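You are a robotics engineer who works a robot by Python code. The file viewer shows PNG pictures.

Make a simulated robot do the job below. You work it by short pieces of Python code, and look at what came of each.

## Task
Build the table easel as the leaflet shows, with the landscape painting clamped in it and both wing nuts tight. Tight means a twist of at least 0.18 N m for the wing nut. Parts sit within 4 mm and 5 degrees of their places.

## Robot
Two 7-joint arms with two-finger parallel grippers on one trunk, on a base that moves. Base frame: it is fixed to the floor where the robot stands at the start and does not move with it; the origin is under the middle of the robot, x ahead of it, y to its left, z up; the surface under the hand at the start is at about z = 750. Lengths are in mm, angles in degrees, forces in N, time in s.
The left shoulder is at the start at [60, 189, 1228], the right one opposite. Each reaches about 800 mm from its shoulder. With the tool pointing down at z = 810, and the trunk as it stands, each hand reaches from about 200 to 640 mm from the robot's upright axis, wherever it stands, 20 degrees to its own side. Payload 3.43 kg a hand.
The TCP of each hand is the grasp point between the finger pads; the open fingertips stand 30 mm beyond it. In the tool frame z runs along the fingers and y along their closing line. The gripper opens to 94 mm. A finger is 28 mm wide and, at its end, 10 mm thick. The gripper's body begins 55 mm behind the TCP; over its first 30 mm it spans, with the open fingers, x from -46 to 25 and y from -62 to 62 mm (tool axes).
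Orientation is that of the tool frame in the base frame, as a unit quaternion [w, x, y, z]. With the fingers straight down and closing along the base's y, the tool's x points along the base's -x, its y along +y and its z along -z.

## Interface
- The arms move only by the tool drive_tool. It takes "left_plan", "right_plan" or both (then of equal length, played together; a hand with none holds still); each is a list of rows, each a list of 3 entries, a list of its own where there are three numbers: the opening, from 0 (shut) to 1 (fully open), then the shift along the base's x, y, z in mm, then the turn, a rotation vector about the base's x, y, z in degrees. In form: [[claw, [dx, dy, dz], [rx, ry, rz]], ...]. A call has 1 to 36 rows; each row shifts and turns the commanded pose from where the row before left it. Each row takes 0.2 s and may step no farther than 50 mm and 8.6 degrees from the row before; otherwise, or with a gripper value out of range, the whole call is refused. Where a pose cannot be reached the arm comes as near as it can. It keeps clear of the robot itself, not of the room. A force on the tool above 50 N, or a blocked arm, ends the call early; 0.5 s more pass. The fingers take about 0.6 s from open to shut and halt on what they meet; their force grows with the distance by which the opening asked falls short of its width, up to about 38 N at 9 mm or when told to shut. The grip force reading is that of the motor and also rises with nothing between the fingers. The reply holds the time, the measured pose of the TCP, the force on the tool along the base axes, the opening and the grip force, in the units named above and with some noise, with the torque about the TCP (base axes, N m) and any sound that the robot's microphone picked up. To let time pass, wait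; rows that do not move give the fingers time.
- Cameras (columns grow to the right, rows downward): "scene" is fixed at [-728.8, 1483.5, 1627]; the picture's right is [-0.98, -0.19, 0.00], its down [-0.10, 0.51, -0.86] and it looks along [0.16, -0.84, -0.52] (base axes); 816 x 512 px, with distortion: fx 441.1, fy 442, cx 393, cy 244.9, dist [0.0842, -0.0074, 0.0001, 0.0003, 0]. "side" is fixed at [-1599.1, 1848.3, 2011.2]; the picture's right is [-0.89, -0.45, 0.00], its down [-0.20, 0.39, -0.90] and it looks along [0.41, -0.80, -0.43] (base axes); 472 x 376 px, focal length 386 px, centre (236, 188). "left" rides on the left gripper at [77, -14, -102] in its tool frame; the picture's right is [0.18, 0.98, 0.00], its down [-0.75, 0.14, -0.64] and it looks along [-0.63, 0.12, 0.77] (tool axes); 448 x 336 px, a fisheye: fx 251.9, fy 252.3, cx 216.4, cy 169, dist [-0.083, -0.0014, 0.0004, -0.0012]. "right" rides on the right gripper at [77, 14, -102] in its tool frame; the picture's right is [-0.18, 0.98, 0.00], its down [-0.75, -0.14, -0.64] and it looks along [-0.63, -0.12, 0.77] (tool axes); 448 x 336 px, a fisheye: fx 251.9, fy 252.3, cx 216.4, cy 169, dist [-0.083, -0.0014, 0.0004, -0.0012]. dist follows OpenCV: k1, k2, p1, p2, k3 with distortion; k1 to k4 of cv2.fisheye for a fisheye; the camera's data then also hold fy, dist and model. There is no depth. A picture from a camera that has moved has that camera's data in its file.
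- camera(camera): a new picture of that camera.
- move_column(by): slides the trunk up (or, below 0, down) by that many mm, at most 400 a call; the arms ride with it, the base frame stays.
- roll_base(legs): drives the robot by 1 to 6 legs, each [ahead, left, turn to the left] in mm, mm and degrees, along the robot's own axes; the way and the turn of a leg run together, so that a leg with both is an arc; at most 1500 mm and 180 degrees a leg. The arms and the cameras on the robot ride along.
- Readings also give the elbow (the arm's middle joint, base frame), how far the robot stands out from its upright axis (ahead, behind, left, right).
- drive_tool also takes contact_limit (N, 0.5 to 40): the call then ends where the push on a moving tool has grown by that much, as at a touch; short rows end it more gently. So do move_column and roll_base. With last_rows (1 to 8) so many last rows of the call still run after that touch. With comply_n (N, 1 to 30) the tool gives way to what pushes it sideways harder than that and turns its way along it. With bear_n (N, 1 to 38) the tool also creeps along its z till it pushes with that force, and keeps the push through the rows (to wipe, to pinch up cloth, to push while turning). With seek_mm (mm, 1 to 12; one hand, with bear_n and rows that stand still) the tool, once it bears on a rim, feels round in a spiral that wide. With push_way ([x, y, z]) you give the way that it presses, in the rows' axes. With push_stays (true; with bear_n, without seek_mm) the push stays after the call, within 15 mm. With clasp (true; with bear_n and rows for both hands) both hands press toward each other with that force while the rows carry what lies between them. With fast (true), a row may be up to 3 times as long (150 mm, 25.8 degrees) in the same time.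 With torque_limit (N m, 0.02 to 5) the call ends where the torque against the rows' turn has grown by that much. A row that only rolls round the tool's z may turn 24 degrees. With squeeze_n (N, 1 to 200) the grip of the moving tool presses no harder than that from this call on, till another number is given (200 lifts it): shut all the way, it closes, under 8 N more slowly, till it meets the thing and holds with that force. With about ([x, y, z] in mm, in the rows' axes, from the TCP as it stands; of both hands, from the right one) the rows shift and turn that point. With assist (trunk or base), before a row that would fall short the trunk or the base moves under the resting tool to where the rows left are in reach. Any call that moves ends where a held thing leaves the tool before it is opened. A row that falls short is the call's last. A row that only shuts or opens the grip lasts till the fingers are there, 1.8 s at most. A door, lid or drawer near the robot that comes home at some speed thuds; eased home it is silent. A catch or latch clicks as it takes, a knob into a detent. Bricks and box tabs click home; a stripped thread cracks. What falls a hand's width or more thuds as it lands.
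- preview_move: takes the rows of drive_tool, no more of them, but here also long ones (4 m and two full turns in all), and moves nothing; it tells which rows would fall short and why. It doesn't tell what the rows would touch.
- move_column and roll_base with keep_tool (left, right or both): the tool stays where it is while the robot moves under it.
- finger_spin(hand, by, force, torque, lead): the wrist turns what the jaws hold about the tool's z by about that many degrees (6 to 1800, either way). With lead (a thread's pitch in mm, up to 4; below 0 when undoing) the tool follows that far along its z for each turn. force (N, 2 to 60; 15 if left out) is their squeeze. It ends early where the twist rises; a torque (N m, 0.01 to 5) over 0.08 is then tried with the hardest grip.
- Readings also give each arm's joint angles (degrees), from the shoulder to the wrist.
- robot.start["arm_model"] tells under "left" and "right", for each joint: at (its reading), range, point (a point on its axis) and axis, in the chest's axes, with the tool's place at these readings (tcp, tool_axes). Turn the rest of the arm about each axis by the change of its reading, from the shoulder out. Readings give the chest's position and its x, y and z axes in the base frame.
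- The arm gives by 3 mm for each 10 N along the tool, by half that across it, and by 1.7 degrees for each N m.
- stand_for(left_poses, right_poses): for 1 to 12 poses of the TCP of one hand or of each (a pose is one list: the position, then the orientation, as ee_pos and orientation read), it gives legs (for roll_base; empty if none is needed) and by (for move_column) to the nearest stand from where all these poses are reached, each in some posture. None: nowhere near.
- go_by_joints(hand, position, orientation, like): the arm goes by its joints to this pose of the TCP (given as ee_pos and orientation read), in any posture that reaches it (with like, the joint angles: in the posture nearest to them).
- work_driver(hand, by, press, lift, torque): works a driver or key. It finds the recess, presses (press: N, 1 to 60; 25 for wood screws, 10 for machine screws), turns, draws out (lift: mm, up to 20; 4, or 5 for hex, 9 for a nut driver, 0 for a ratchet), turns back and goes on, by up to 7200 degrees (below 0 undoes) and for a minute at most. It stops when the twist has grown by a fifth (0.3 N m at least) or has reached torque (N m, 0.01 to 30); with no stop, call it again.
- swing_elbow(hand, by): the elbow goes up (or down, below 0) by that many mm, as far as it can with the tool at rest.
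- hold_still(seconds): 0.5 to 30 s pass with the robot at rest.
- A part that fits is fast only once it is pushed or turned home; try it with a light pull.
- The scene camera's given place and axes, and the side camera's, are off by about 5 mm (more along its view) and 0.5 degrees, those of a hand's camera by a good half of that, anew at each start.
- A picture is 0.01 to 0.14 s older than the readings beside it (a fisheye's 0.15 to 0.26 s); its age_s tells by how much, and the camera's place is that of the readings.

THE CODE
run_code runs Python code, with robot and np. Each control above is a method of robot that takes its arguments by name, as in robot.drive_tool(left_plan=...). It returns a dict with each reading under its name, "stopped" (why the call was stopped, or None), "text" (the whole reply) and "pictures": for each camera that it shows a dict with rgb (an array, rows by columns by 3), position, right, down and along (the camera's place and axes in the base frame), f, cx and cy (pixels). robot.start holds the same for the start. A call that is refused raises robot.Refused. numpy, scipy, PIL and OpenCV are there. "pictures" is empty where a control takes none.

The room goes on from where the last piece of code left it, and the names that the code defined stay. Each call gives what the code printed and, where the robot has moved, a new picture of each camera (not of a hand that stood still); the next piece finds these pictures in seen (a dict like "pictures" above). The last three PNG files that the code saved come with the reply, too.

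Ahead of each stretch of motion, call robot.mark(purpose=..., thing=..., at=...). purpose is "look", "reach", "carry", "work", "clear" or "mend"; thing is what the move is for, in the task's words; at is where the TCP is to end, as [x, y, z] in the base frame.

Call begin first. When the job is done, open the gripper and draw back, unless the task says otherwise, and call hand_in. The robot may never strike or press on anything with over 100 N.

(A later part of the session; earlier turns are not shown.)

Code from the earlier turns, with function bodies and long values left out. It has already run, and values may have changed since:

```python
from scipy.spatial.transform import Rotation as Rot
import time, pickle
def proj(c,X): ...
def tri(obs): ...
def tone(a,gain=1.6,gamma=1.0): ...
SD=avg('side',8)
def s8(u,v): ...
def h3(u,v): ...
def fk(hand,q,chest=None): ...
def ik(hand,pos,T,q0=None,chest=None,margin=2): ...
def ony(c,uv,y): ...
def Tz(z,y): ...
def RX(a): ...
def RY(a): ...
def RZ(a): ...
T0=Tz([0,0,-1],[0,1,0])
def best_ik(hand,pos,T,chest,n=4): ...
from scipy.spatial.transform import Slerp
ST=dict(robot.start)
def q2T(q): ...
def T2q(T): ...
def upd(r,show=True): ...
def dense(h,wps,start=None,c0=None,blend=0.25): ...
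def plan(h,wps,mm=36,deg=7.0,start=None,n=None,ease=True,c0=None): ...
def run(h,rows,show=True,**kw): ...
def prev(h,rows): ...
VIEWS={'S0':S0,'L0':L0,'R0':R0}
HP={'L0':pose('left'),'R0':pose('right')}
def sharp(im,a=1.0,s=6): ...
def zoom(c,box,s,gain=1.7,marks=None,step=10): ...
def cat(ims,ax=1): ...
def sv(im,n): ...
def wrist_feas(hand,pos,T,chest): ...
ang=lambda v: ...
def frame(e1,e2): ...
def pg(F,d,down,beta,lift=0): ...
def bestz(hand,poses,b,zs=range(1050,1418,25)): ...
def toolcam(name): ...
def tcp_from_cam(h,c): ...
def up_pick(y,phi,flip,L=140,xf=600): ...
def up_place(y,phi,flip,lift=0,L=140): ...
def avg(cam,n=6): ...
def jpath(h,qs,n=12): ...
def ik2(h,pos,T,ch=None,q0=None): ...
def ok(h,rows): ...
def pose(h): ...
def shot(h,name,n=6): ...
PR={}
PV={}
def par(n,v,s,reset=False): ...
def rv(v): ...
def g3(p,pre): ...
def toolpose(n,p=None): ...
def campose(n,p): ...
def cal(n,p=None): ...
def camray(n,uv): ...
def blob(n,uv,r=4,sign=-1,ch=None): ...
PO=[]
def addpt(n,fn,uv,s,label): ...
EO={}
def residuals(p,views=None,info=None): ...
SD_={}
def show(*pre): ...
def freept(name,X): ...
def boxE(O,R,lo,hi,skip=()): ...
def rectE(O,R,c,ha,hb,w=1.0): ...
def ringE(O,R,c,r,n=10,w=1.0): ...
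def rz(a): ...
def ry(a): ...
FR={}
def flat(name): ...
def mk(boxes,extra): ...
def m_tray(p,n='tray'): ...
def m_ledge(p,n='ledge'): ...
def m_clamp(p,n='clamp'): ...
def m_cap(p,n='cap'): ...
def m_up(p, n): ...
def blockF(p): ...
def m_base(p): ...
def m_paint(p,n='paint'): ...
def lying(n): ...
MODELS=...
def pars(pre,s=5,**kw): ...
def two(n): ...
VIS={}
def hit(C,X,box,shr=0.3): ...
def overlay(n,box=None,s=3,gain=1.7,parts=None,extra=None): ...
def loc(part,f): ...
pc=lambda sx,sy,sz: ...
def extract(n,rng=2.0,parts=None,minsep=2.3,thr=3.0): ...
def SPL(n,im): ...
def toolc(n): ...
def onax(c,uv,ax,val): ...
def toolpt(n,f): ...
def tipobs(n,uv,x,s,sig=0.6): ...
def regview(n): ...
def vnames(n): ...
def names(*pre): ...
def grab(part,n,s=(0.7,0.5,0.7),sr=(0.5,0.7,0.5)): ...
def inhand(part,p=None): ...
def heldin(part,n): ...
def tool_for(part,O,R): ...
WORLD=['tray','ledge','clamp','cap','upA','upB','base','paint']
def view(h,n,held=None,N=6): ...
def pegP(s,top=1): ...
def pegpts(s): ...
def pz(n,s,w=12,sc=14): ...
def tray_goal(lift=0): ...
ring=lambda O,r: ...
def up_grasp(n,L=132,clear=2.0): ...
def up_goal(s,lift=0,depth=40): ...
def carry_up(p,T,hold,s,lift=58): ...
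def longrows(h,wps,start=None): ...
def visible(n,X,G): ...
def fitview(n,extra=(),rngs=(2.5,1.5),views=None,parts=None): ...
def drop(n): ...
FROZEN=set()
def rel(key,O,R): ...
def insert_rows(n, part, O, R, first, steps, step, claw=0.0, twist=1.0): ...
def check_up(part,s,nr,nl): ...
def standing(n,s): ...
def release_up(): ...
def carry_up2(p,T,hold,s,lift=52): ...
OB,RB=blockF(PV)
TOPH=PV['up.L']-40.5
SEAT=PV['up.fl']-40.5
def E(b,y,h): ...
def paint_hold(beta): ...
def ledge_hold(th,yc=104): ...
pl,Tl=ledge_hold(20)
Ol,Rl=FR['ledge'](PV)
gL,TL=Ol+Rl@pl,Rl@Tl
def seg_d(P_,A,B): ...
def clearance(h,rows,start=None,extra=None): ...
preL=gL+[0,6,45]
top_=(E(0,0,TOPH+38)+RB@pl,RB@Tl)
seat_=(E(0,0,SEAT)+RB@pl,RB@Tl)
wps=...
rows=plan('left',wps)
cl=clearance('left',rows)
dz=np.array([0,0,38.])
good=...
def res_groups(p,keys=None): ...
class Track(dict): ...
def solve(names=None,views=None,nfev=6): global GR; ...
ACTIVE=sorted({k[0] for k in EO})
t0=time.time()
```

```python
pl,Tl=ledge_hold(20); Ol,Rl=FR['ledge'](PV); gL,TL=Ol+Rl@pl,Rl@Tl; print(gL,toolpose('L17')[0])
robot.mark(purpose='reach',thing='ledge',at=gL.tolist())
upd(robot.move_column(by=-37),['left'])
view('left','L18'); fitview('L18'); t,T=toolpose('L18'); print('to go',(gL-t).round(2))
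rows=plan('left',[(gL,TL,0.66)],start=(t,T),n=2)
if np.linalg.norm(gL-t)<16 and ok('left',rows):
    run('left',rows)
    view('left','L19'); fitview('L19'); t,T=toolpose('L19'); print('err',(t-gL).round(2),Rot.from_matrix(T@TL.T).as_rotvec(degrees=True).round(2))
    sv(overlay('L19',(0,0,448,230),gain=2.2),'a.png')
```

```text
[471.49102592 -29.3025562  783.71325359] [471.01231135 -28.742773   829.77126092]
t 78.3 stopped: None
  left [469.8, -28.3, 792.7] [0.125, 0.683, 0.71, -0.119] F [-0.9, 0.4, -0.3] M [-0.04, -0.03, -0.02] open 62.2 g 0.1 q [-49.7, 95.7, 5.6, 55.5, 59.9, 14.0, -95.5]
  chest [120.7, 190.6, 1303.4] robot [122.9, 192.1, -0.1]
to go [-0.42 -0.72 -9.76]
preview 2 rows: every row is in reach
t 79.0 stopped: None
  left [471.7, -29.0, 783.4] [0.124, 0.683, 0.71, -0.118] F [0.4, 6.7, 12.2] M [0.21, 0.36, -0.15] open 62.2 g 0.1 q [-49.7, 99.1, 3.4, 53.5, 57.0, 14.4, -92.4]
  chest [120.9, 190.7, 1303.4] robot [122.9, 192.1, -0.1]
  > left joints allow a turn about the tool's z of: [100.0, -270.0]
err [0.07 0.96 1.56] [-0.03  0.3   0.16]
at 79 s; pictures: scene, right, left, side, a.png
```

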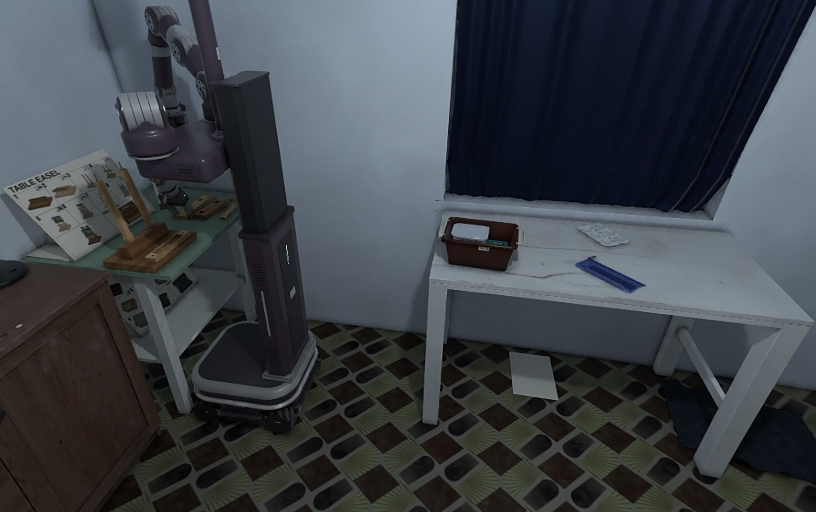

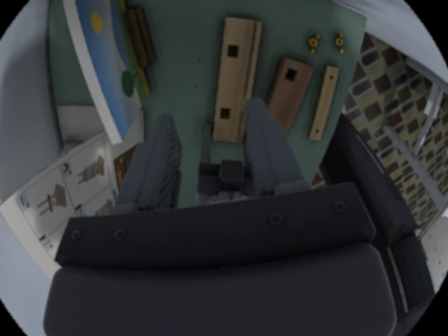

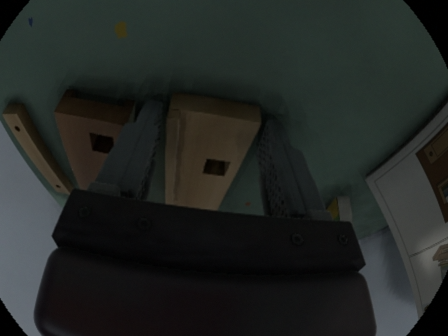

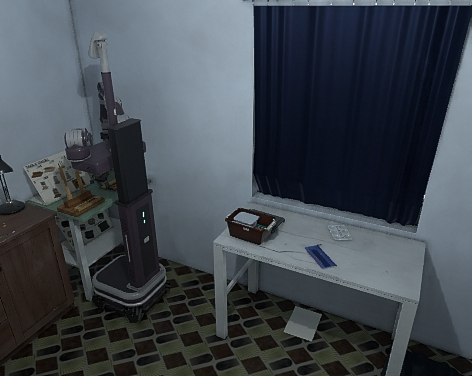

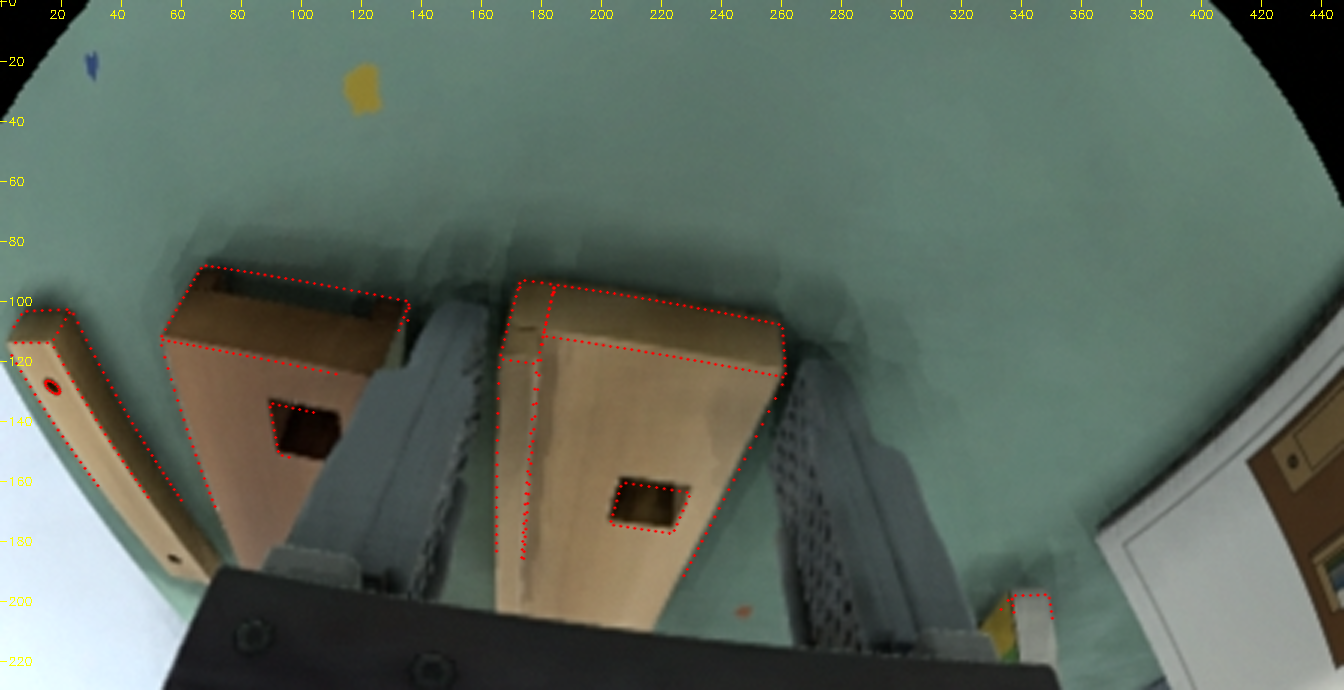

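```python
robot.mark(purpose='reach',thing='ledge',at=(gL+[0,0,2]).tolist())
run('left',[[0.66,[0,0.3,3.5],[0,0,0]]])
view('left','L20'); fitview('L20',rngs=(3,2,1.5)); t,T=toolpose('L20'); print('err',(t-gL).round(2),Rot.from_matrix(T@TL.T).as_rotvec(degrees=True).round(2)); show('L18','L19','L20')
sv(overlay('L20',(0,0,448,230),gain=2.4),'a.png')
c=toolc('L20')
for nm,uv in {'tipL near':(162.5,102),'tipR near':(267.5,120),'tipR far':(257,155)}.items(): print(nm,onax(c,uv,2,30).round(1))
```

```text
t 79.7 stopped: None
  left [472.3, -29.3, 786.7] [0.126, 0.682, 0.71, -0.118] F [-0.7, -0.6, 0.1] M [0.01, -0.02, 0.02] open 62.2 g 0.1 q [-49.8, 97.8, 4.3, 54.1, 58.2, 14.2, -93.6]
  chest [120.9, 190.5, 1303.4] robot [122.9, 192.1, -0.1]
  > left joints allow a turn about the tool's z of: [100.0, -270.0]
err [0.12 0.01 2.38] [ 0.15 -0.15  0.14]
L18 tx=1.23(0.1) rx=0.11(0.1) ty=0.83(0.1) ry=-0.01(0.1) tz=0.33(0.1) rz=-0.16(0.0)
L19 tx=1.66(0.1) rx=-0.10(0.1) ty=-0.14(0.1) ry=0.30(0.1) tz=2.19(0.2) rz=-0.15(0.1)
L20 tx=1.77(0.1) rx=0.09(0.1) ty=0.04(0.1) ry=-0.07(0.0) tz=-0.14(0.1) rz=-0.15(0.0)
tipL near [ 13.8 -31.3  30. ]
tipR near [13.2 32.5 30. ]
tipR far [-13.8  33.4  30. ]
at 80 s; pictures: scene, left, side, a.png
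```

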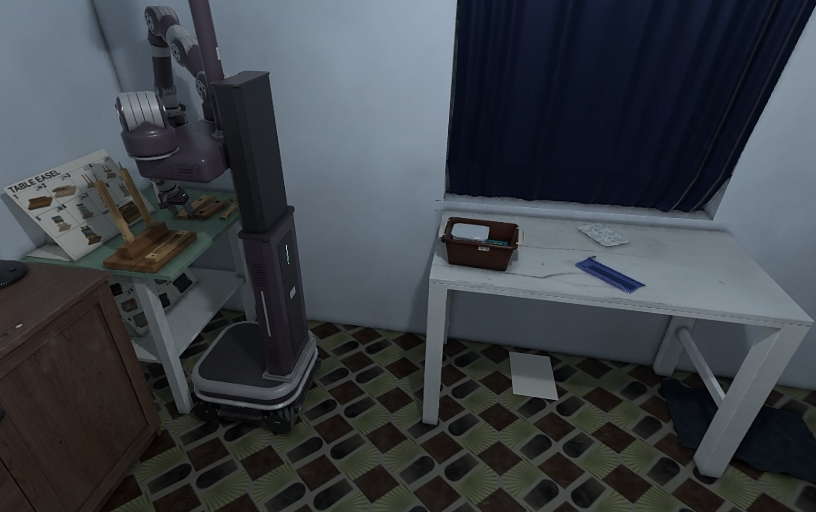

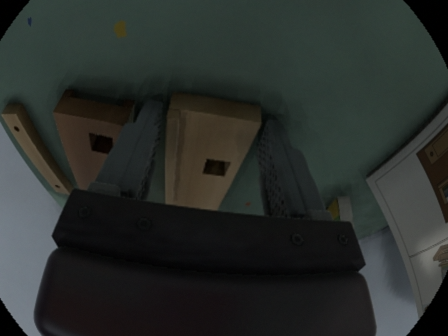

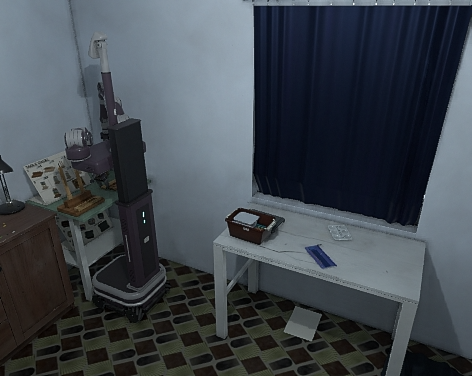

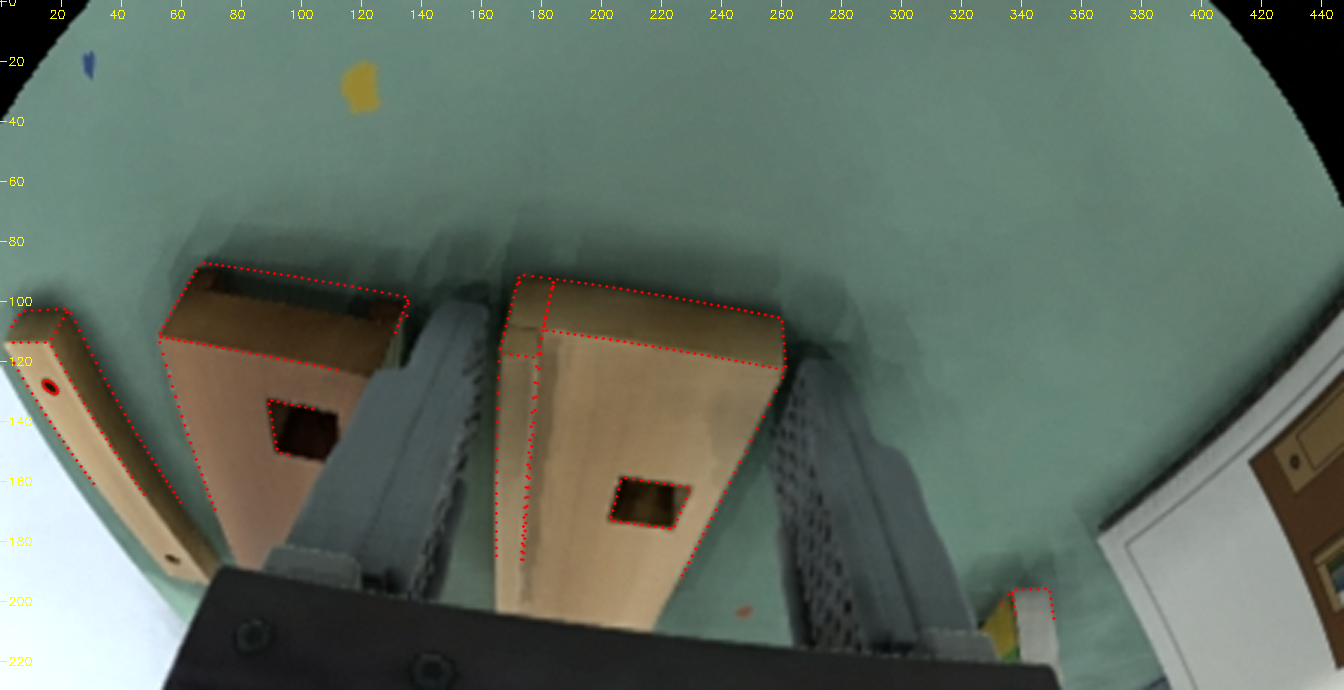

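```python
print([robot.camera(camera='left')['pictures']['left']['age_s'] for i in range(4)])
upd(robot.hold_still(seconds=0.5),['left'])
view('left','L21'); fitview('L21',rngs=(3,2,1.5))
for n in('L18','L19','L20','L21'): print(n,HP[n][0].round(2),toolpose(n)[0].round(2),VIEWS[n]['age_s'])
a=np.abs(VIEWS['L21']['rgb']-VIEWS['L20']['rgb']).mean(2); b=np.abs(VIEWS['L19']['rgb']-VIEWS['L20']['rgb']).mean(2)
sv(np.clip(np.vstack([a[:220],b[:220]])*25,0,255).astype(np.uint8).repeat(2,0).repeat(2,1),'a.png')
```

```text
[0.25, 0.25, 0.25, 0.25]
t 80.2 stopped: None
  left [472.4, -29.0, 786.3] [0.125, 0.682, 0.71, -0.119] F [0.5, -0.7, 0.6] M [0.02, 0.04, -0.01] open 62.2 g 0.1 q [-49.8, 97.9, 4.3, 54.0, 58.2, 14.2, -93.6]
  chest [121.0, 190.5, 1303.4] robot [122.9, 192.1, -0.1]
L18 [470.68 -29.41 793.15] [471.91 -28.58 793.48] 0.246
L19 [469.9  -28.2  783.09] [471.56 -28.34 785.28] 0.23
L20 [469.85 -29.33 786.24] [471.61 -29.29 786.1 ] 0.25
L21 [469.92 -29.01 785.81] [471.38 -28.81 786.59] 0.26
at 80 s; pictures: scene, side, a.png
```

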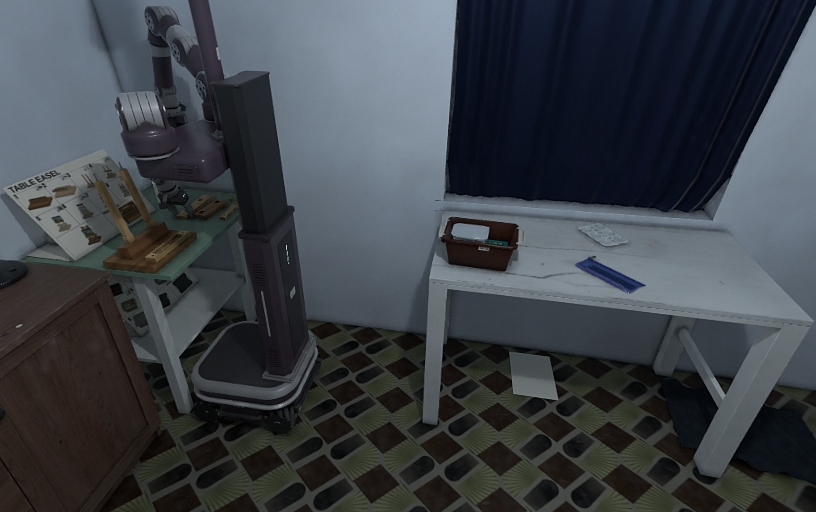

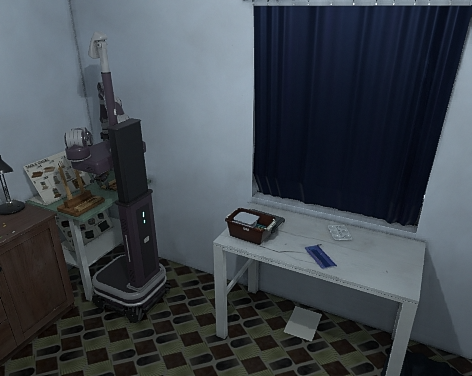

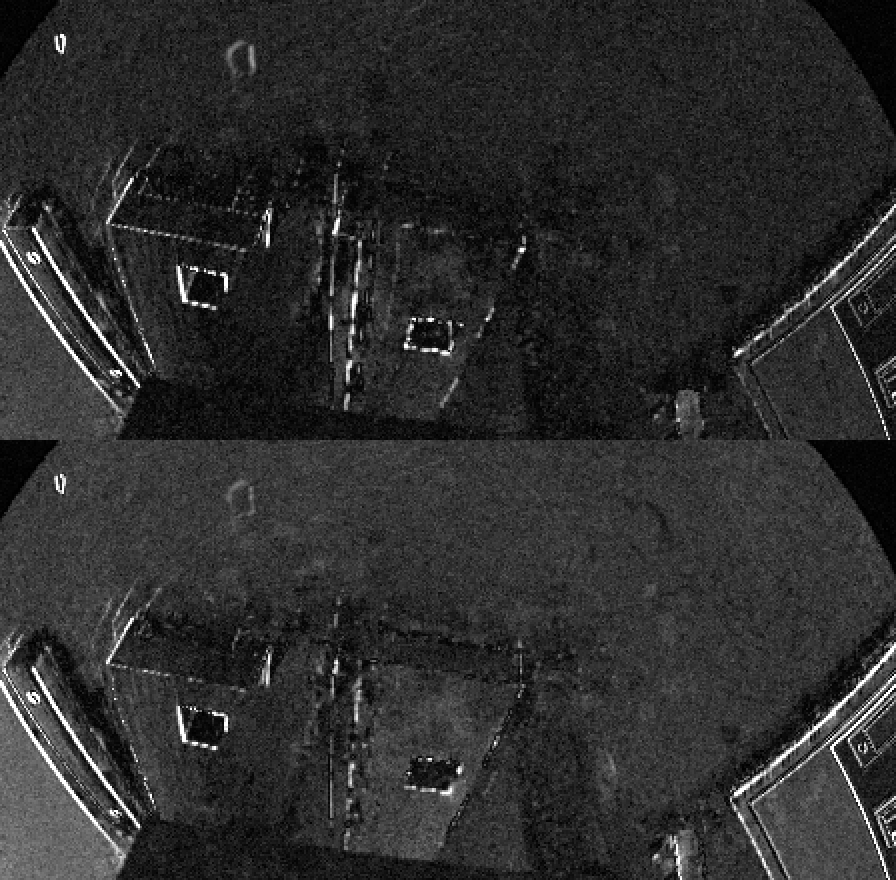

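```python
for n in('L18','L19','L20'): drop(n)
Z=lambda c,k=2:[[c,[0,0,0],[0,0,0]]]*k
robot.mark(purpose='reach',thing='ledge',at=(gL+[0,0,1.6]).tolist())
run('left',[[0.62,[0.1,-0.3,-1.3],[0,0,0]],[0.0,[0,0,0],[0,0,0]]]+Z(0.0))
view('left','L22',N=8); fitview('L22',parts=['clamp','cap','paint','base'])
grab('ledge','L22',s=(0.4,0.7,0.4),sr=(0.3,0.15,0.3)); WORLD.remove('ledge'); VIS['L22']=WORLD+[heldin('ledge','L22')]
fitview('L22',('ledgeH',)); show('L22','ledgeH'); o,Rh=inhand('ledge'); print(o,Rot.from_matrix(Rh@Tl).as_rotvec(degrees=True), 'y of middle',(o+Rh@[pl[0],95,7])[1])
sv(overlay('L22',(0,0,448,230),gain=2.4),'a.png')
```

```text
t 81.2 stopped: None
  left [472.7, -28.6, 786.0] [0.125, 0.683, 0.709, -0.121] F [0.5, -0.9, 2.9] M [0.17, -0.01, 0.02] open 51.3 g 37.7 q [-49.6, 98.2, 4.1, 53.9, 57.7, 14.5, -93.4]
  chest [120.8, 190.6, 1303.4] robot [122.9, 192.1, -0.1]
  > left joints allow a turn about the tool's z of: [100.0, -270.0]
in hand [-83.16   9.97  69.5 ]
L22 tx=0.99(0.2) rx=0.08(0.1) ty=0.82(0.1) ry=-0.08(0.1) tz=-0.22(0.2) rz=-0.09(0.1)
ledgeH tx=0.01(0.2) rx=0.11(0.3) ty=0.51(0.1) ry=-0.02(0.1) tz=0.10(0.3) rz=0.16(0.2)
[-83.19327377  10.15760787  69.58692283] [ 0.0064012  -0.18733592  0.08406205] y of middle 0.38514630740168165
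at 81 s; pictures: scene, left, side, a.png
```

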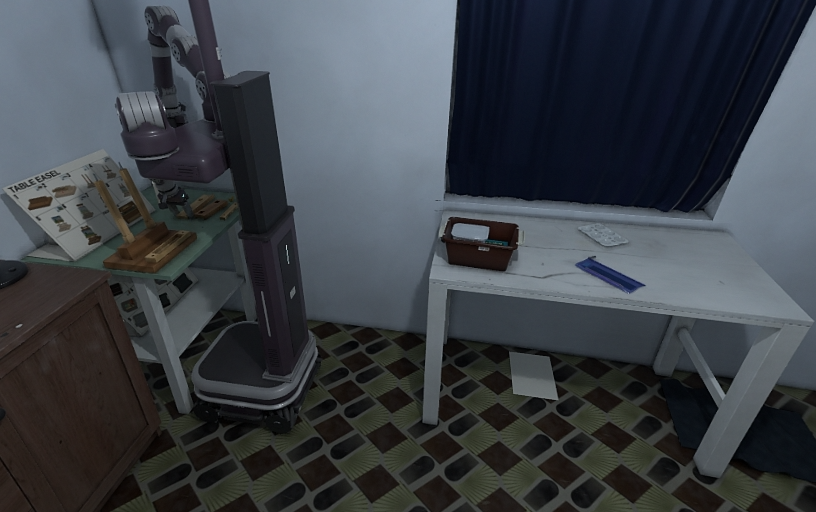

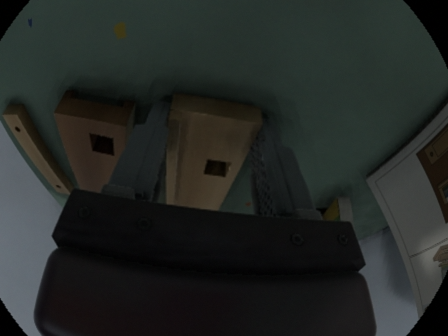

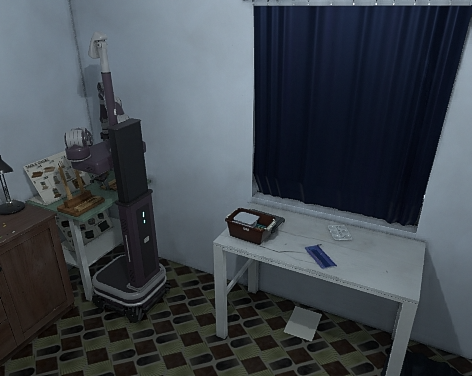

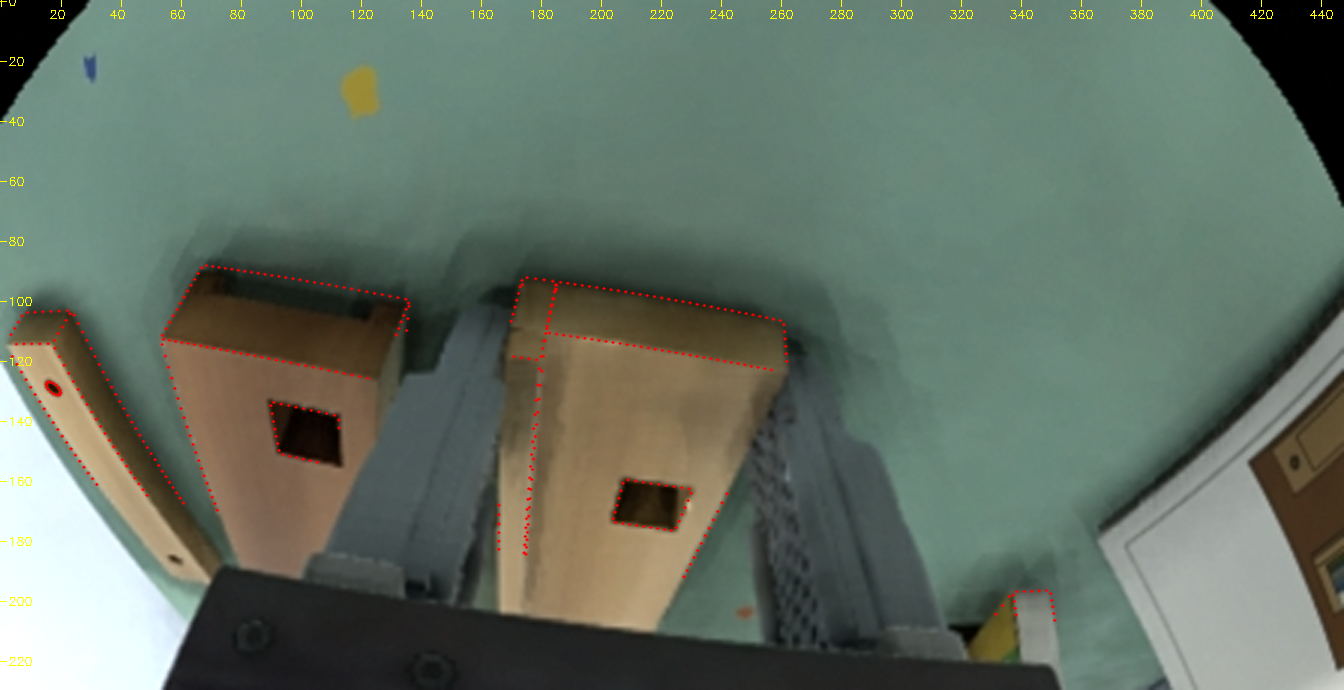

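```python
def EF(h,b=0,y=0):
    # easel frame on the uprights' axis (lean of the uprights themselves)
    O,R=blockF(PV); R2=R@rv(np.array([(PV['UL.rx']+PV['UR.rx'])/2*0.5,(PV['UL.ry']+PV['UR.ry'])/2,0])); return O+R2@np.array([b,y,h],float),R2
def part_clear(h,part,rows,pts,start=None,obst=None):
    p,T=start or pose(h); o,Rh=inhand(part); out=[]
    ups=[(E(0,s*55,0),E(0,s*55,TOPH+31)) for s in(1,-1)]+(obst or [])
    for r in rows:
        p=p+r[1]; T=rv(np.array(r[2]))@T; X=(pts@Rh.T+o)@T.T+p; out.append([int(seg_d(X,*u)) for u in ups])
    return out
TOPH=PV['up.L']-40.3; SEAT=PV['up.fl']-40.3
gH,TH_=tool_for('ledge',*EF(TOPH+44)); print(gH)
t,T=toolpose('L22')
sl=Slerp([0,1],Rot.from_matrix([T,TH_]))
wps=[(t+[-3,3,55],T),([425,20,960],sl(0.2).as_matrix()),([402,110,1095],sl(0.45).as_matrix()),([425,260,1150],sl(0.75).as_matrix()),(gH+[-14,-10,16],sl(0.97).as_matrix()),(gH,TH_)]
rows=plan('left',wps,start=(t,T),mm=32)+Z(0.0)
lp=np.array([[x,y,z] for x in(-36,-10,16) for y in np.linspace(-110,110,12) for z in(0,20)])
rp,rT=pose('right')
print(clearance('left',rows,(t,T))); print(part_clear('left','ledge',rows,lp,(t,T),[(rp+[0,0,-30],rp+[0,0,200])]))
ok('left',rows)
```

```text
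[ 481.03738977  347.9078891  1130.51654959]
[(58, 71), (64, 69), (68, 64), (68, 55), (65, 48), (65, 45), (64, 45), (64, 50), (70, 60), (81, 67), (92, 62), (102, 61), (112, 65), (125, 52), (140, 52), (139, 58), (139, 56), (139, 39), (144, 37), (146, 34), (138, 28), (138, 28), (138, 28)]
[[324, 215, 219], [320, 210, 188], [315, 205, 159], [305, 195, 134], [293, 183, 112], [279, 169, 95], [266, 156, 81], [252, 142, 76], [237, 129, 84], [221, 114, 97], [203, 100, 112], [184, 84, 127], [160, 66, 147], [132, 53, 170], [103, 50, 196], [77, 49, 223], [54, 45, 250], [37, 37, 277], [30, 28, 303], [25, 24, 320], [16, 16, 325], [16, 16, 325], [16, 16, 325]]
preview 23 rows: every row is in reach
at 81 s; pictures: scene, side
```

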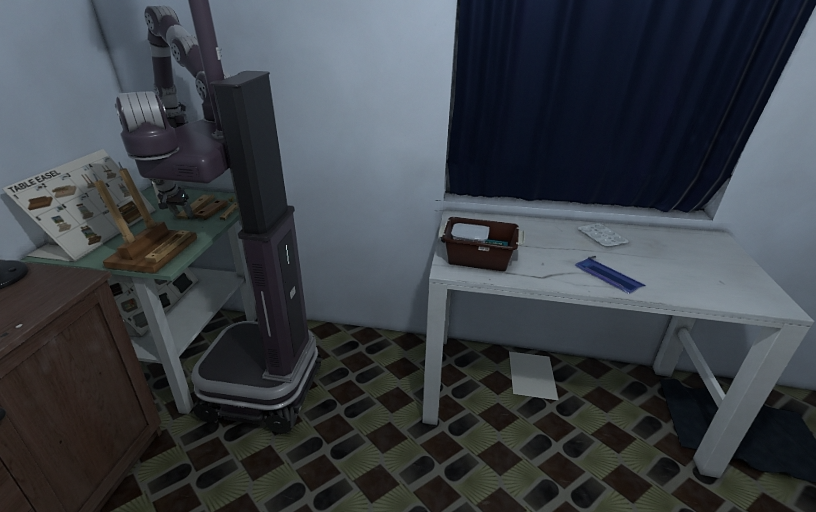

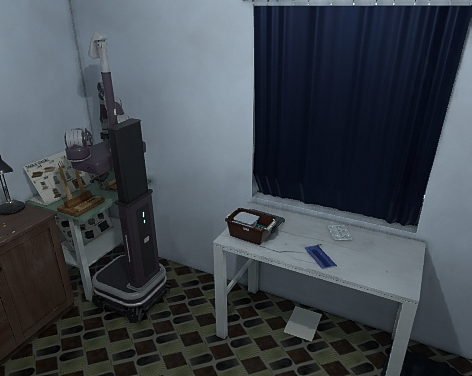

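```python
pts_=np.array([gH+TH_@v for v in([105,-29,-110],[105,1,-110],[85,1,-135],[45,45,-205],[0,55,-205],[25,52,-100])]); print(pts_.round()); print(proj(cal('S3'),pts_).round())
print('lamp edge',tri([(SD,(13,168)),(cal('L0'),(437,256))]))
if proj(cal('S3'),pts_)[:,0].min()>0:
    robot.mark(purpose='carry',thing='ledge',at=gH.tolist())
    run('left',rows)
    view('left','L23','ledge',N=8)
    for rng in(3,2,1.5):
        extract('L23',rng); solve(names('L23','ledgeH'),['L23'])
    show('L23','ledgeH'); print(rel('ledge@L23',*EF(TOPH)))
    sv(overlay('L23',(0,0,448,230),gain=2.0),'a.png')
    S4=shot('scene','S4',8); VIS['S4']=WORLD+['ledge@L23']; sv(overlay('S4',(50,110,200,280),6),'b.png')
```

```text
[[ 465.  484. 1203.]
 [ 494.  484. 1197.]
 [ 500.  473. 1227.]
 [ 557.  459. 1298.]
 [ 569.  417. 1311.]
 [ 547.  405. 1206.]]
[[ 29. 152.]
 [ 19. 153.]
 [ 16. 141.]
 [-11. 111.]
 [ -3. 102.]
 [ 27. 140.]]
lamp edge (array([ 542.51708596,  561.76296272, 1128.37307721]), [array([-0.4, -0.8]), array([-0., -3.])])
at 81 s; pictures: none, as the robot has not moved
```

```python
robot.mark(purpose='carry',thing='ledge',at=gH.tolist())
run('left',rows)
view('left','L23','ledge',N=8)
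for rng in(3,2,1.5):
    extract('L23',rng); solve(names('L23','ledgeH'),['L23'])
show('L23','ledgeH'); print(rel('ledge@L23',*EF(TOPH)))
sv(overlay('L23',(0,0,448,230),gain=2.0),'a.png')
S4=shot('scene','S4',8); VIS['S4']=WORLD+['ledge@L23']; sv(overlay('S4',(50,110,200,280),6),'b.png')
```

```text
t 86.8 stopped: None
  left [480.9, 346.7, 1129.6] [0.061, 0.683, 0.705, -0.183] F [-0.4, 0.0, -0.6] M [0.12, -0.02, 0.01] open 51.3 g 38.1 q [6.0, 20.4, 22.2, 112.2, 29.4, 41.0, -119.3]
  chest [121.0, 192.3, 1307.4] robot [122.9, 192.1, -0.1]
  > left joints allow a turn about the tool's z of: [50.0, -290.0]
L23 tx=0.48(0.2) rx=0.13(0.1) ty=0.58(0.5) ry=-0.09(0.1) tz=-0.29(0.5) rz=0.01(0.1)
ledgeH tx=-0.33(0.2) rx=0.03(0.2) ty=0.37(0.1) ry=0.13(0.1) tz=0.14(0.3) rz=0.02(0.1)
(array([-0.55, -2.37, 42.6 ]), array([ 0.  , -0.1 ,  0.39]))
at 87 s; pictures: scene, left, side, a.png, b.png
```

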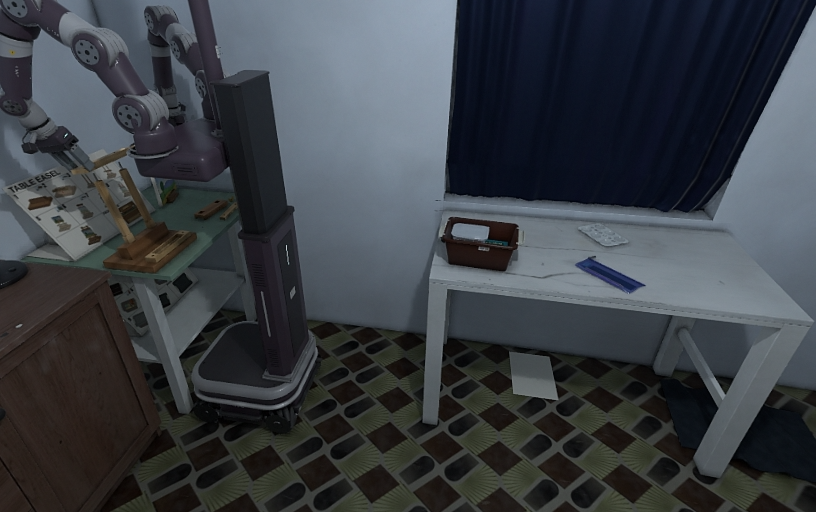

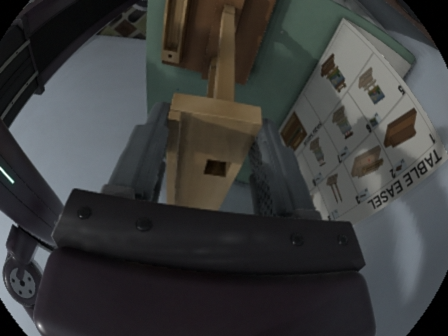

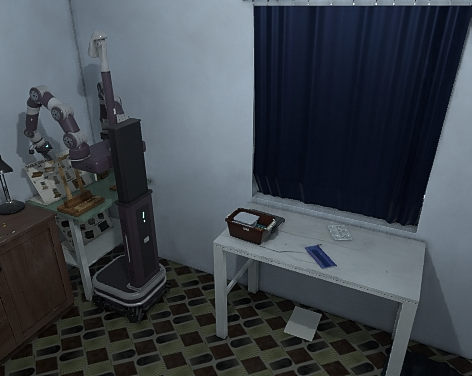

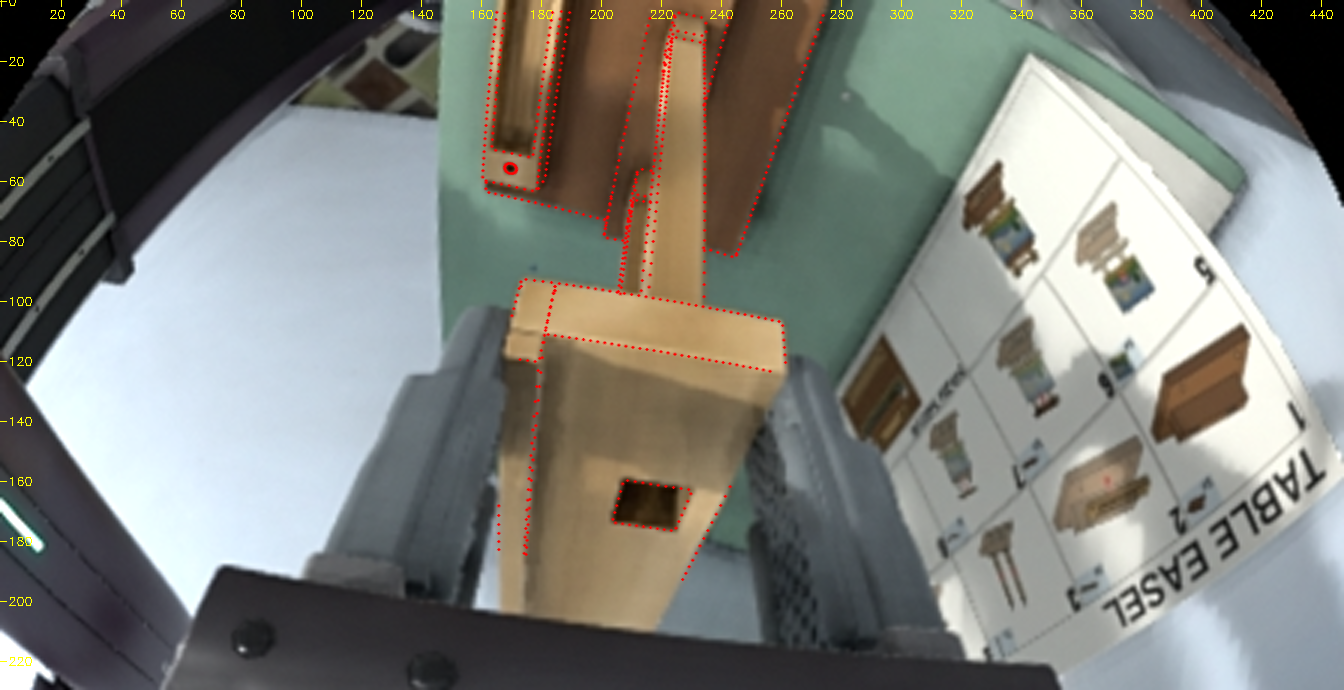

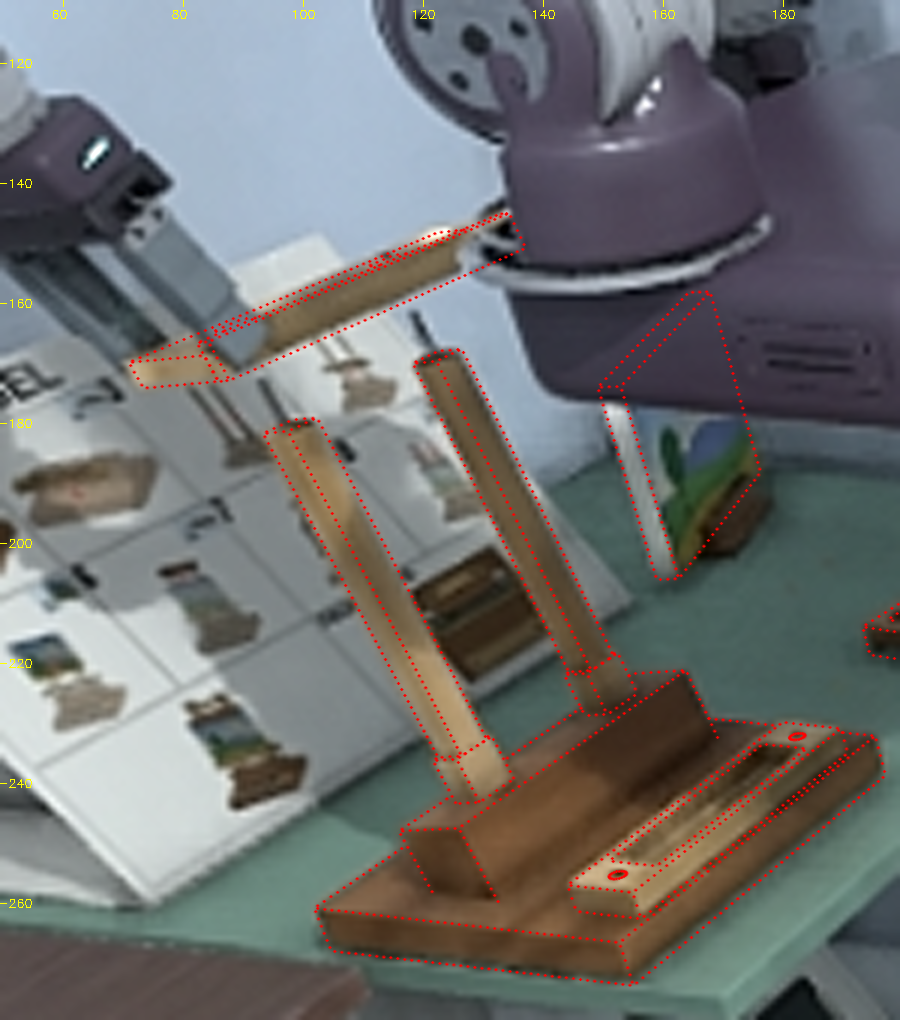

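```python
sv(cat([cat([overlay('L16',(255,178,295,218),12),overlay('R18',(0,85,40,150),7)]),cat([zoom(VIEWS['R1'],(355,170,400,205),12,2.2),zoom(VIEWS['R0'],(295,15,355,50),12,1.6)])],0),'a.png')
info=[]; residuals(PV,None,info); print([i for i in info if i[1].startswith(('UL','UR'))])
```

```text
[('L12', 'UL:1', -0.43), ('L12', 'UL:6', -0.39), ('L12', 'UL:7', -0.79), ('L12', 'UL:8', 0.11), ('L12', 'UL:10', -0.04), ('L12', 'UL:11', 0.12), ('L12', 'UL:12', 0.39), ('L12', 'UL:17', -0.86), ('L12', 'UL:20', 0.14), ('L12', 'UL:22', -0.27), ('L12', 'UL:23', 0.15), ('L16', 'UL:6', -0.35), ('L16', 'UL:7', -0.91), ('L16', 'UL:8', 0.34), ('L16', 'UL:10', -0.08), ('L16', 'UL:11', 0.15), ('L16', 'UL:13', -0.57), ('L16', 'UL:18', 1.17), ('L16', 'UL:20', -0.01), ('L16', 'UL:22', -0.13), ('L16', 'UL:23', 0.05), ('L16', 'UR:8', 0.37), ('L16', 'UR:10', 0.18), ('L16', 'UR:11', -0.01), ('L16', 'UR:20', 0.02), ('L16', 'UR:22', 0.05), ('L16', 'UR:23', -0.23), ('R18', 'UL:10', 0.07), ('R18', 'UL:15', 0.27), ('R18', 'UL:21', 0.2), ('R18', 'UL:22', -0.21), ('R18', 'UL:23', 0.05), ('L23', 'UL:8', 0.37), ('L23', 'UL:20', 0.18), ('L23', 'UL:22', -0.58), ('L23', 'UL:23', 0.31), ('L23', 'UR:10', -0.03)]
at 87 s; pictures: a.png
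```

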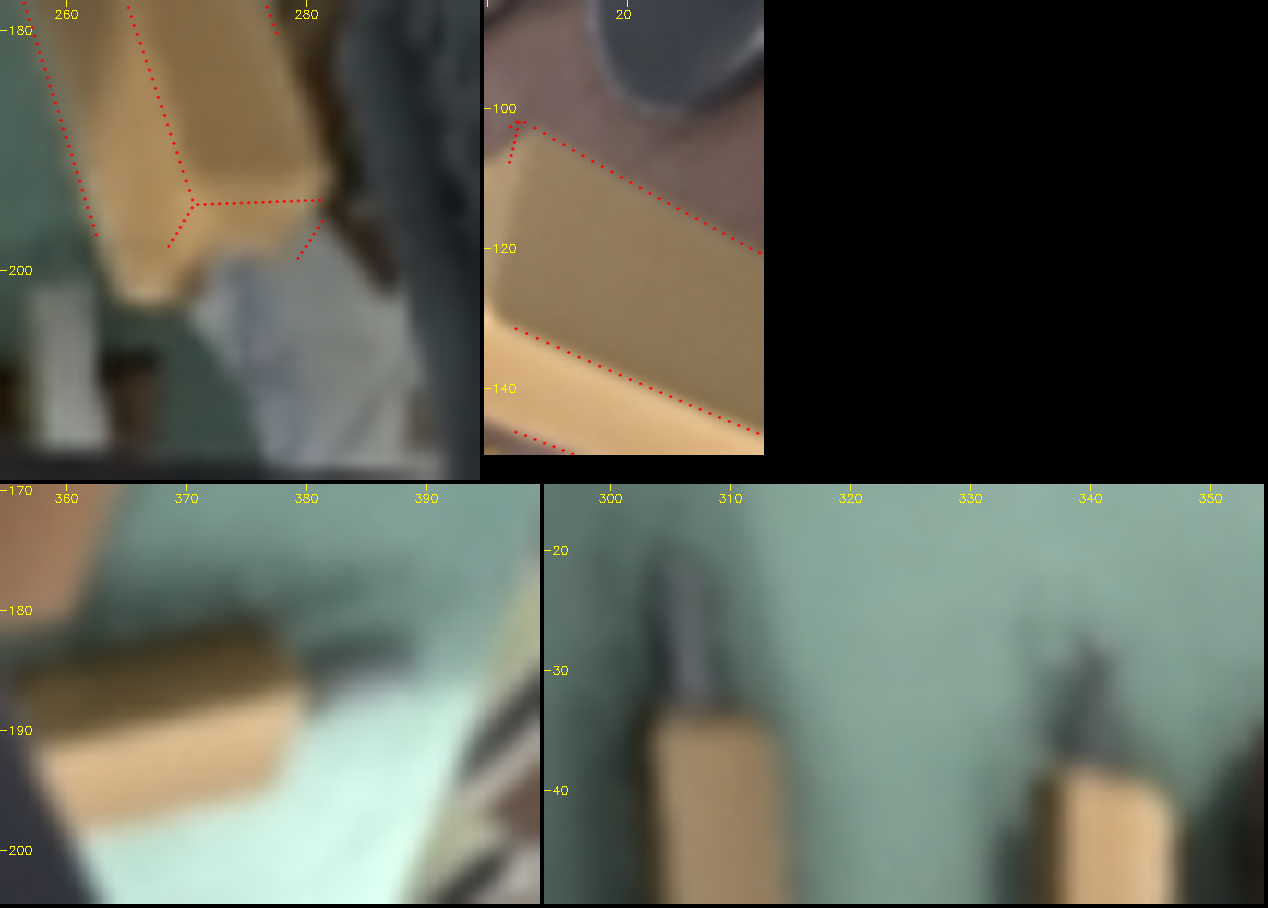

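```python
for k in('UL.rx','UR.rx'): PR[k]=(0,0.1); PV[k]=0
for k in [k for k in EO if k[1] in('UL','UR') and k[2] in(13,15,18,19)]: del EO[k]
solve(names('L23','ledgeH','UL','UR','L16','R18','L12'),['L22','L23','L16','R18','L12']); show('L23','ledgeH','UL','UR'); print(rel('ledge@L23',*EF(TOPH)))
def goto_rows(h,n,part,O,R,claw=0.0,**kw):
    g,T=tool_for(part,O,R); return plan(h,[(g,T,claw)],start=toolpose(n),**kw)
O,R=EF(TOPH)
rows=insert_rows('L23','ledge',O,R,37,3,10)+Z(0.0); print(np.round(rows[0][1],2),np.round(rows[0][2],2))
robot.mark(purpose='carry',thing='ledge',at=tool_for('ledge',*EF(SEAT))[0].tolist())
run('left',rows)
def check_ledge(n):
    view('left',n,'ledge',N=8)
    for rng in(2.5,1.5):
        extract(n,rng); solve(names(n,'ledgeH'),[n])
    show(n,'ledgeH'); print(rel('ledge@'+n,*EF(TOPH)))
    st=np.array([EF(TOPH+h,b,55+y)[0] for h in(15,31) for b,y in((3,0),(-3,0),(0,3),(0,-3))])
    sv(cat([overlay(n,(140,0,290,215),4,gain=2.0,extra=st),overlay(n,(190,145,240,195),14,gain=2.2,extra=st)]),'a.png')
check_ledge('L24')
```

```text
L23 tx=0.47(0.3) rx=0.13(0.1) ty=0.58(0.5) ry=-0.10(0.1) tz=-0.28(0.5) rz=0.01(0.1)
ledgeH tx=-0.22(0.1) rx=0.10(0.2) ty=0.44(0.1) ry=0.07(0.1) tz=0.18(0.2) rz=0.07(0.1)
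UL rx=0.11(0.1) ry=0.33(0.1) tx=-0.06(0.1) ty=-0.10(0.1) d=40.37(0.4)
UR rx=-0.00(0.1) ry=0.14(0.2) tx=0.02(0.1) ty=0.01(0.1) d=40.30(0.7)
(array([-0.65, -2.47, 42.6 ]), array([-0.02, -0.05,  0.32]))
[ 0.29  2.52 -5.69] [-0.04  0.05 -0.32]
t 88.2 stopped: None
  left [475.5, 351.0, 1095.0] [0.06, 0.686, 0.701, -0.184] F [0.3, -0.8, -1.5] M [0.1, 0.0, 0.01] open 51.3 g 37.5 q [6.7, 23.2, 25.7, 111.0, 32.1, 37.0, -124.1]
  chest [120.9, 193.3, 1302.7] robot [122.9, 192.1, -0.1]
  > left joints allow a turn about the tool's z of: [50.0, -300.0]
L24 tx=0.32(0.3) rx=0.01(0.1) ty=0.48(0.4) ry=-0.05(0.1) tz=-0.07(0.5) rz=0.00(0.1)
ledgeH tx=-0.33(0.2) rx=-0.00(0.2) ty=0.37(0.1) ry=0.13(0.1) tz=0.14(0.3) rz=-0.03(0.1)
(array([-0.55,  2.23,  6.39]), array([-0.08,  0.03, -0.08]))
at 88 s; pictures: scene, left, side, a.png
```

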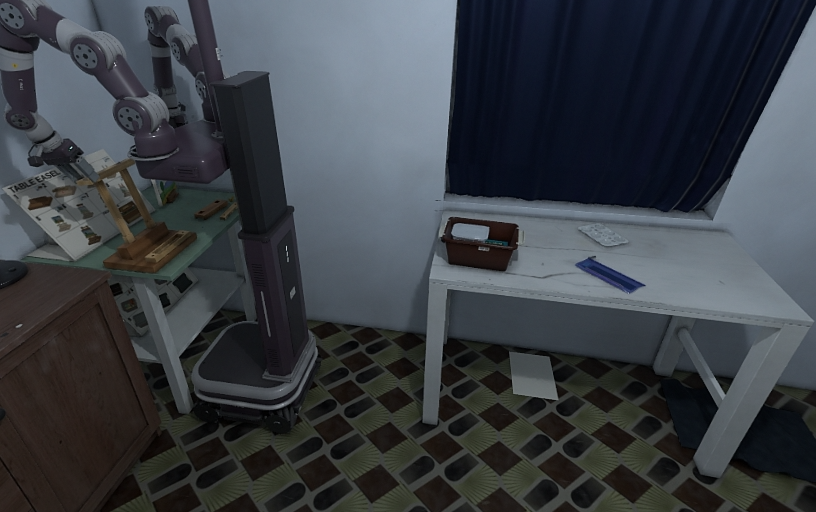

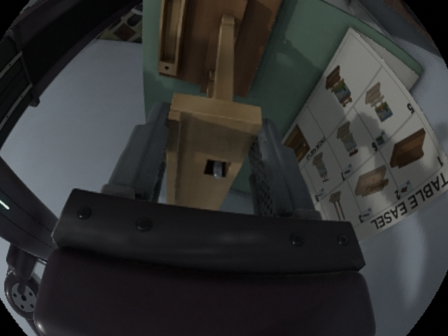

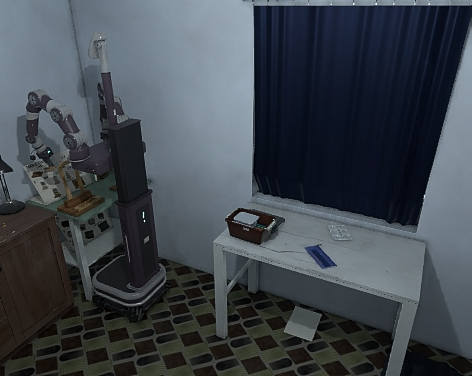

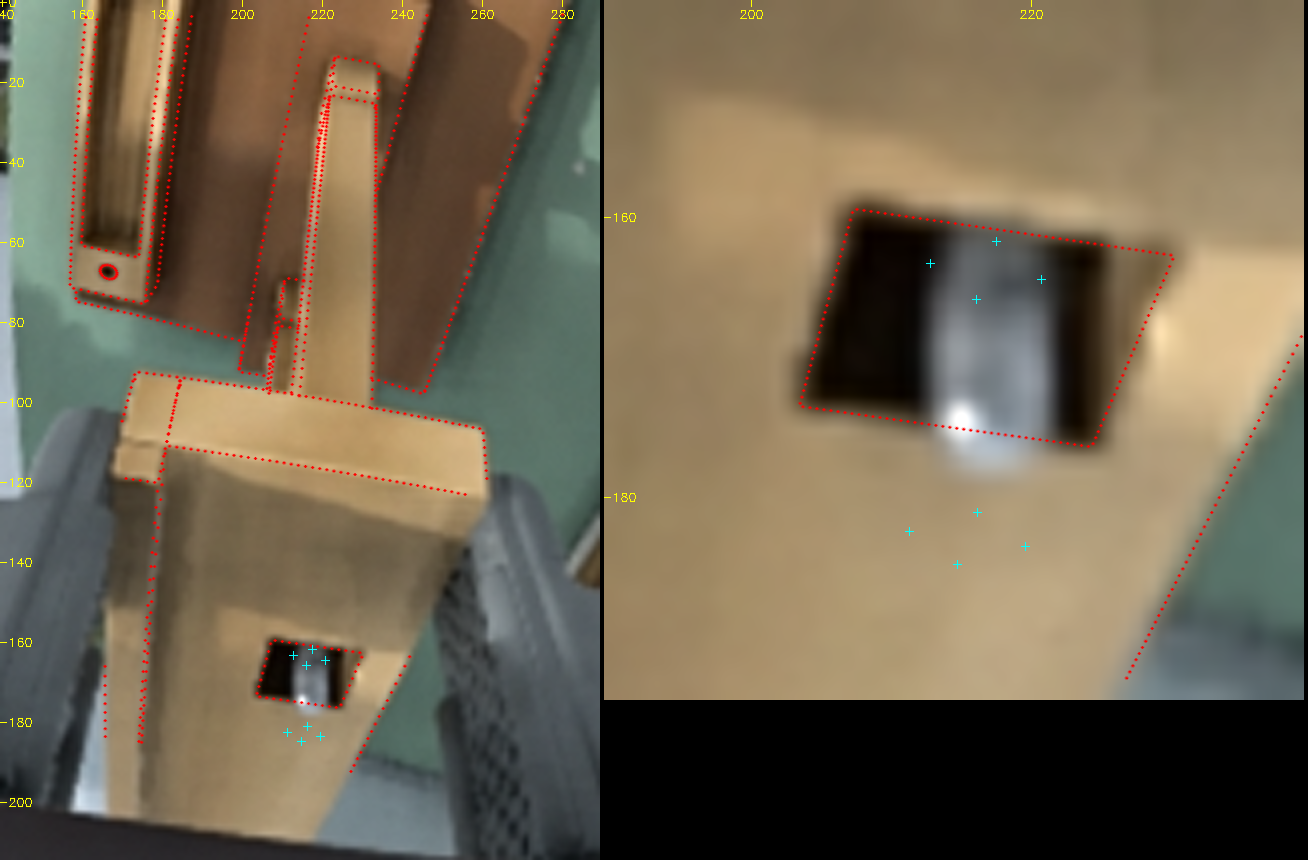

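```python
O,R=EF(TOPH)
robot.mark(purpose='carry',thing='ledge',at=tool_for('ledge',*EF(SEAT))[0].tolist())
run('left',[[0.0,(R@[0.9,-2.1,-2.0]).tolist(),(R@[0.08,0,0.08]).tolist()]]+Z(0.0,3))
check_ledge('L25')
```

```text
t 89.1 stopped: None
  left [475.6, 348.4, 1093.2] [0.06, 0.686, 0.701, -0.184] F [-0.1, -0.5, -1.0] M [0.12, -0.07, 0.0] open 51.3 g 37.7 q [6.4, 23.3, 25.8, 110.9, 32.3, 36.9, -124.0]
  chest [120.9, 193.1, 1302.7] robot [122.9, 192.1, -0.1]
  > left joints allow a turn about the tool's z of: [50.0, -300.0]
L25 tx=0.01(0.3) rx=-0.22(0.1) ty=0.48(0.4) ry=0.02(0.1) tz=0.28(0.5) rz=0.06(0.1)
ledgeH tx=-0.32(0.2) rx=-0.02(0.2) ty=0.37(0.1) ry=0.11(0.1) tz=0.10(0.3) rz=-0.03(0.1)
(array([0.04, 0.98, 5.97]), array([-0.26,  0.03,  0.03]))
at 89 s; pictures: scene, side, a.png
```

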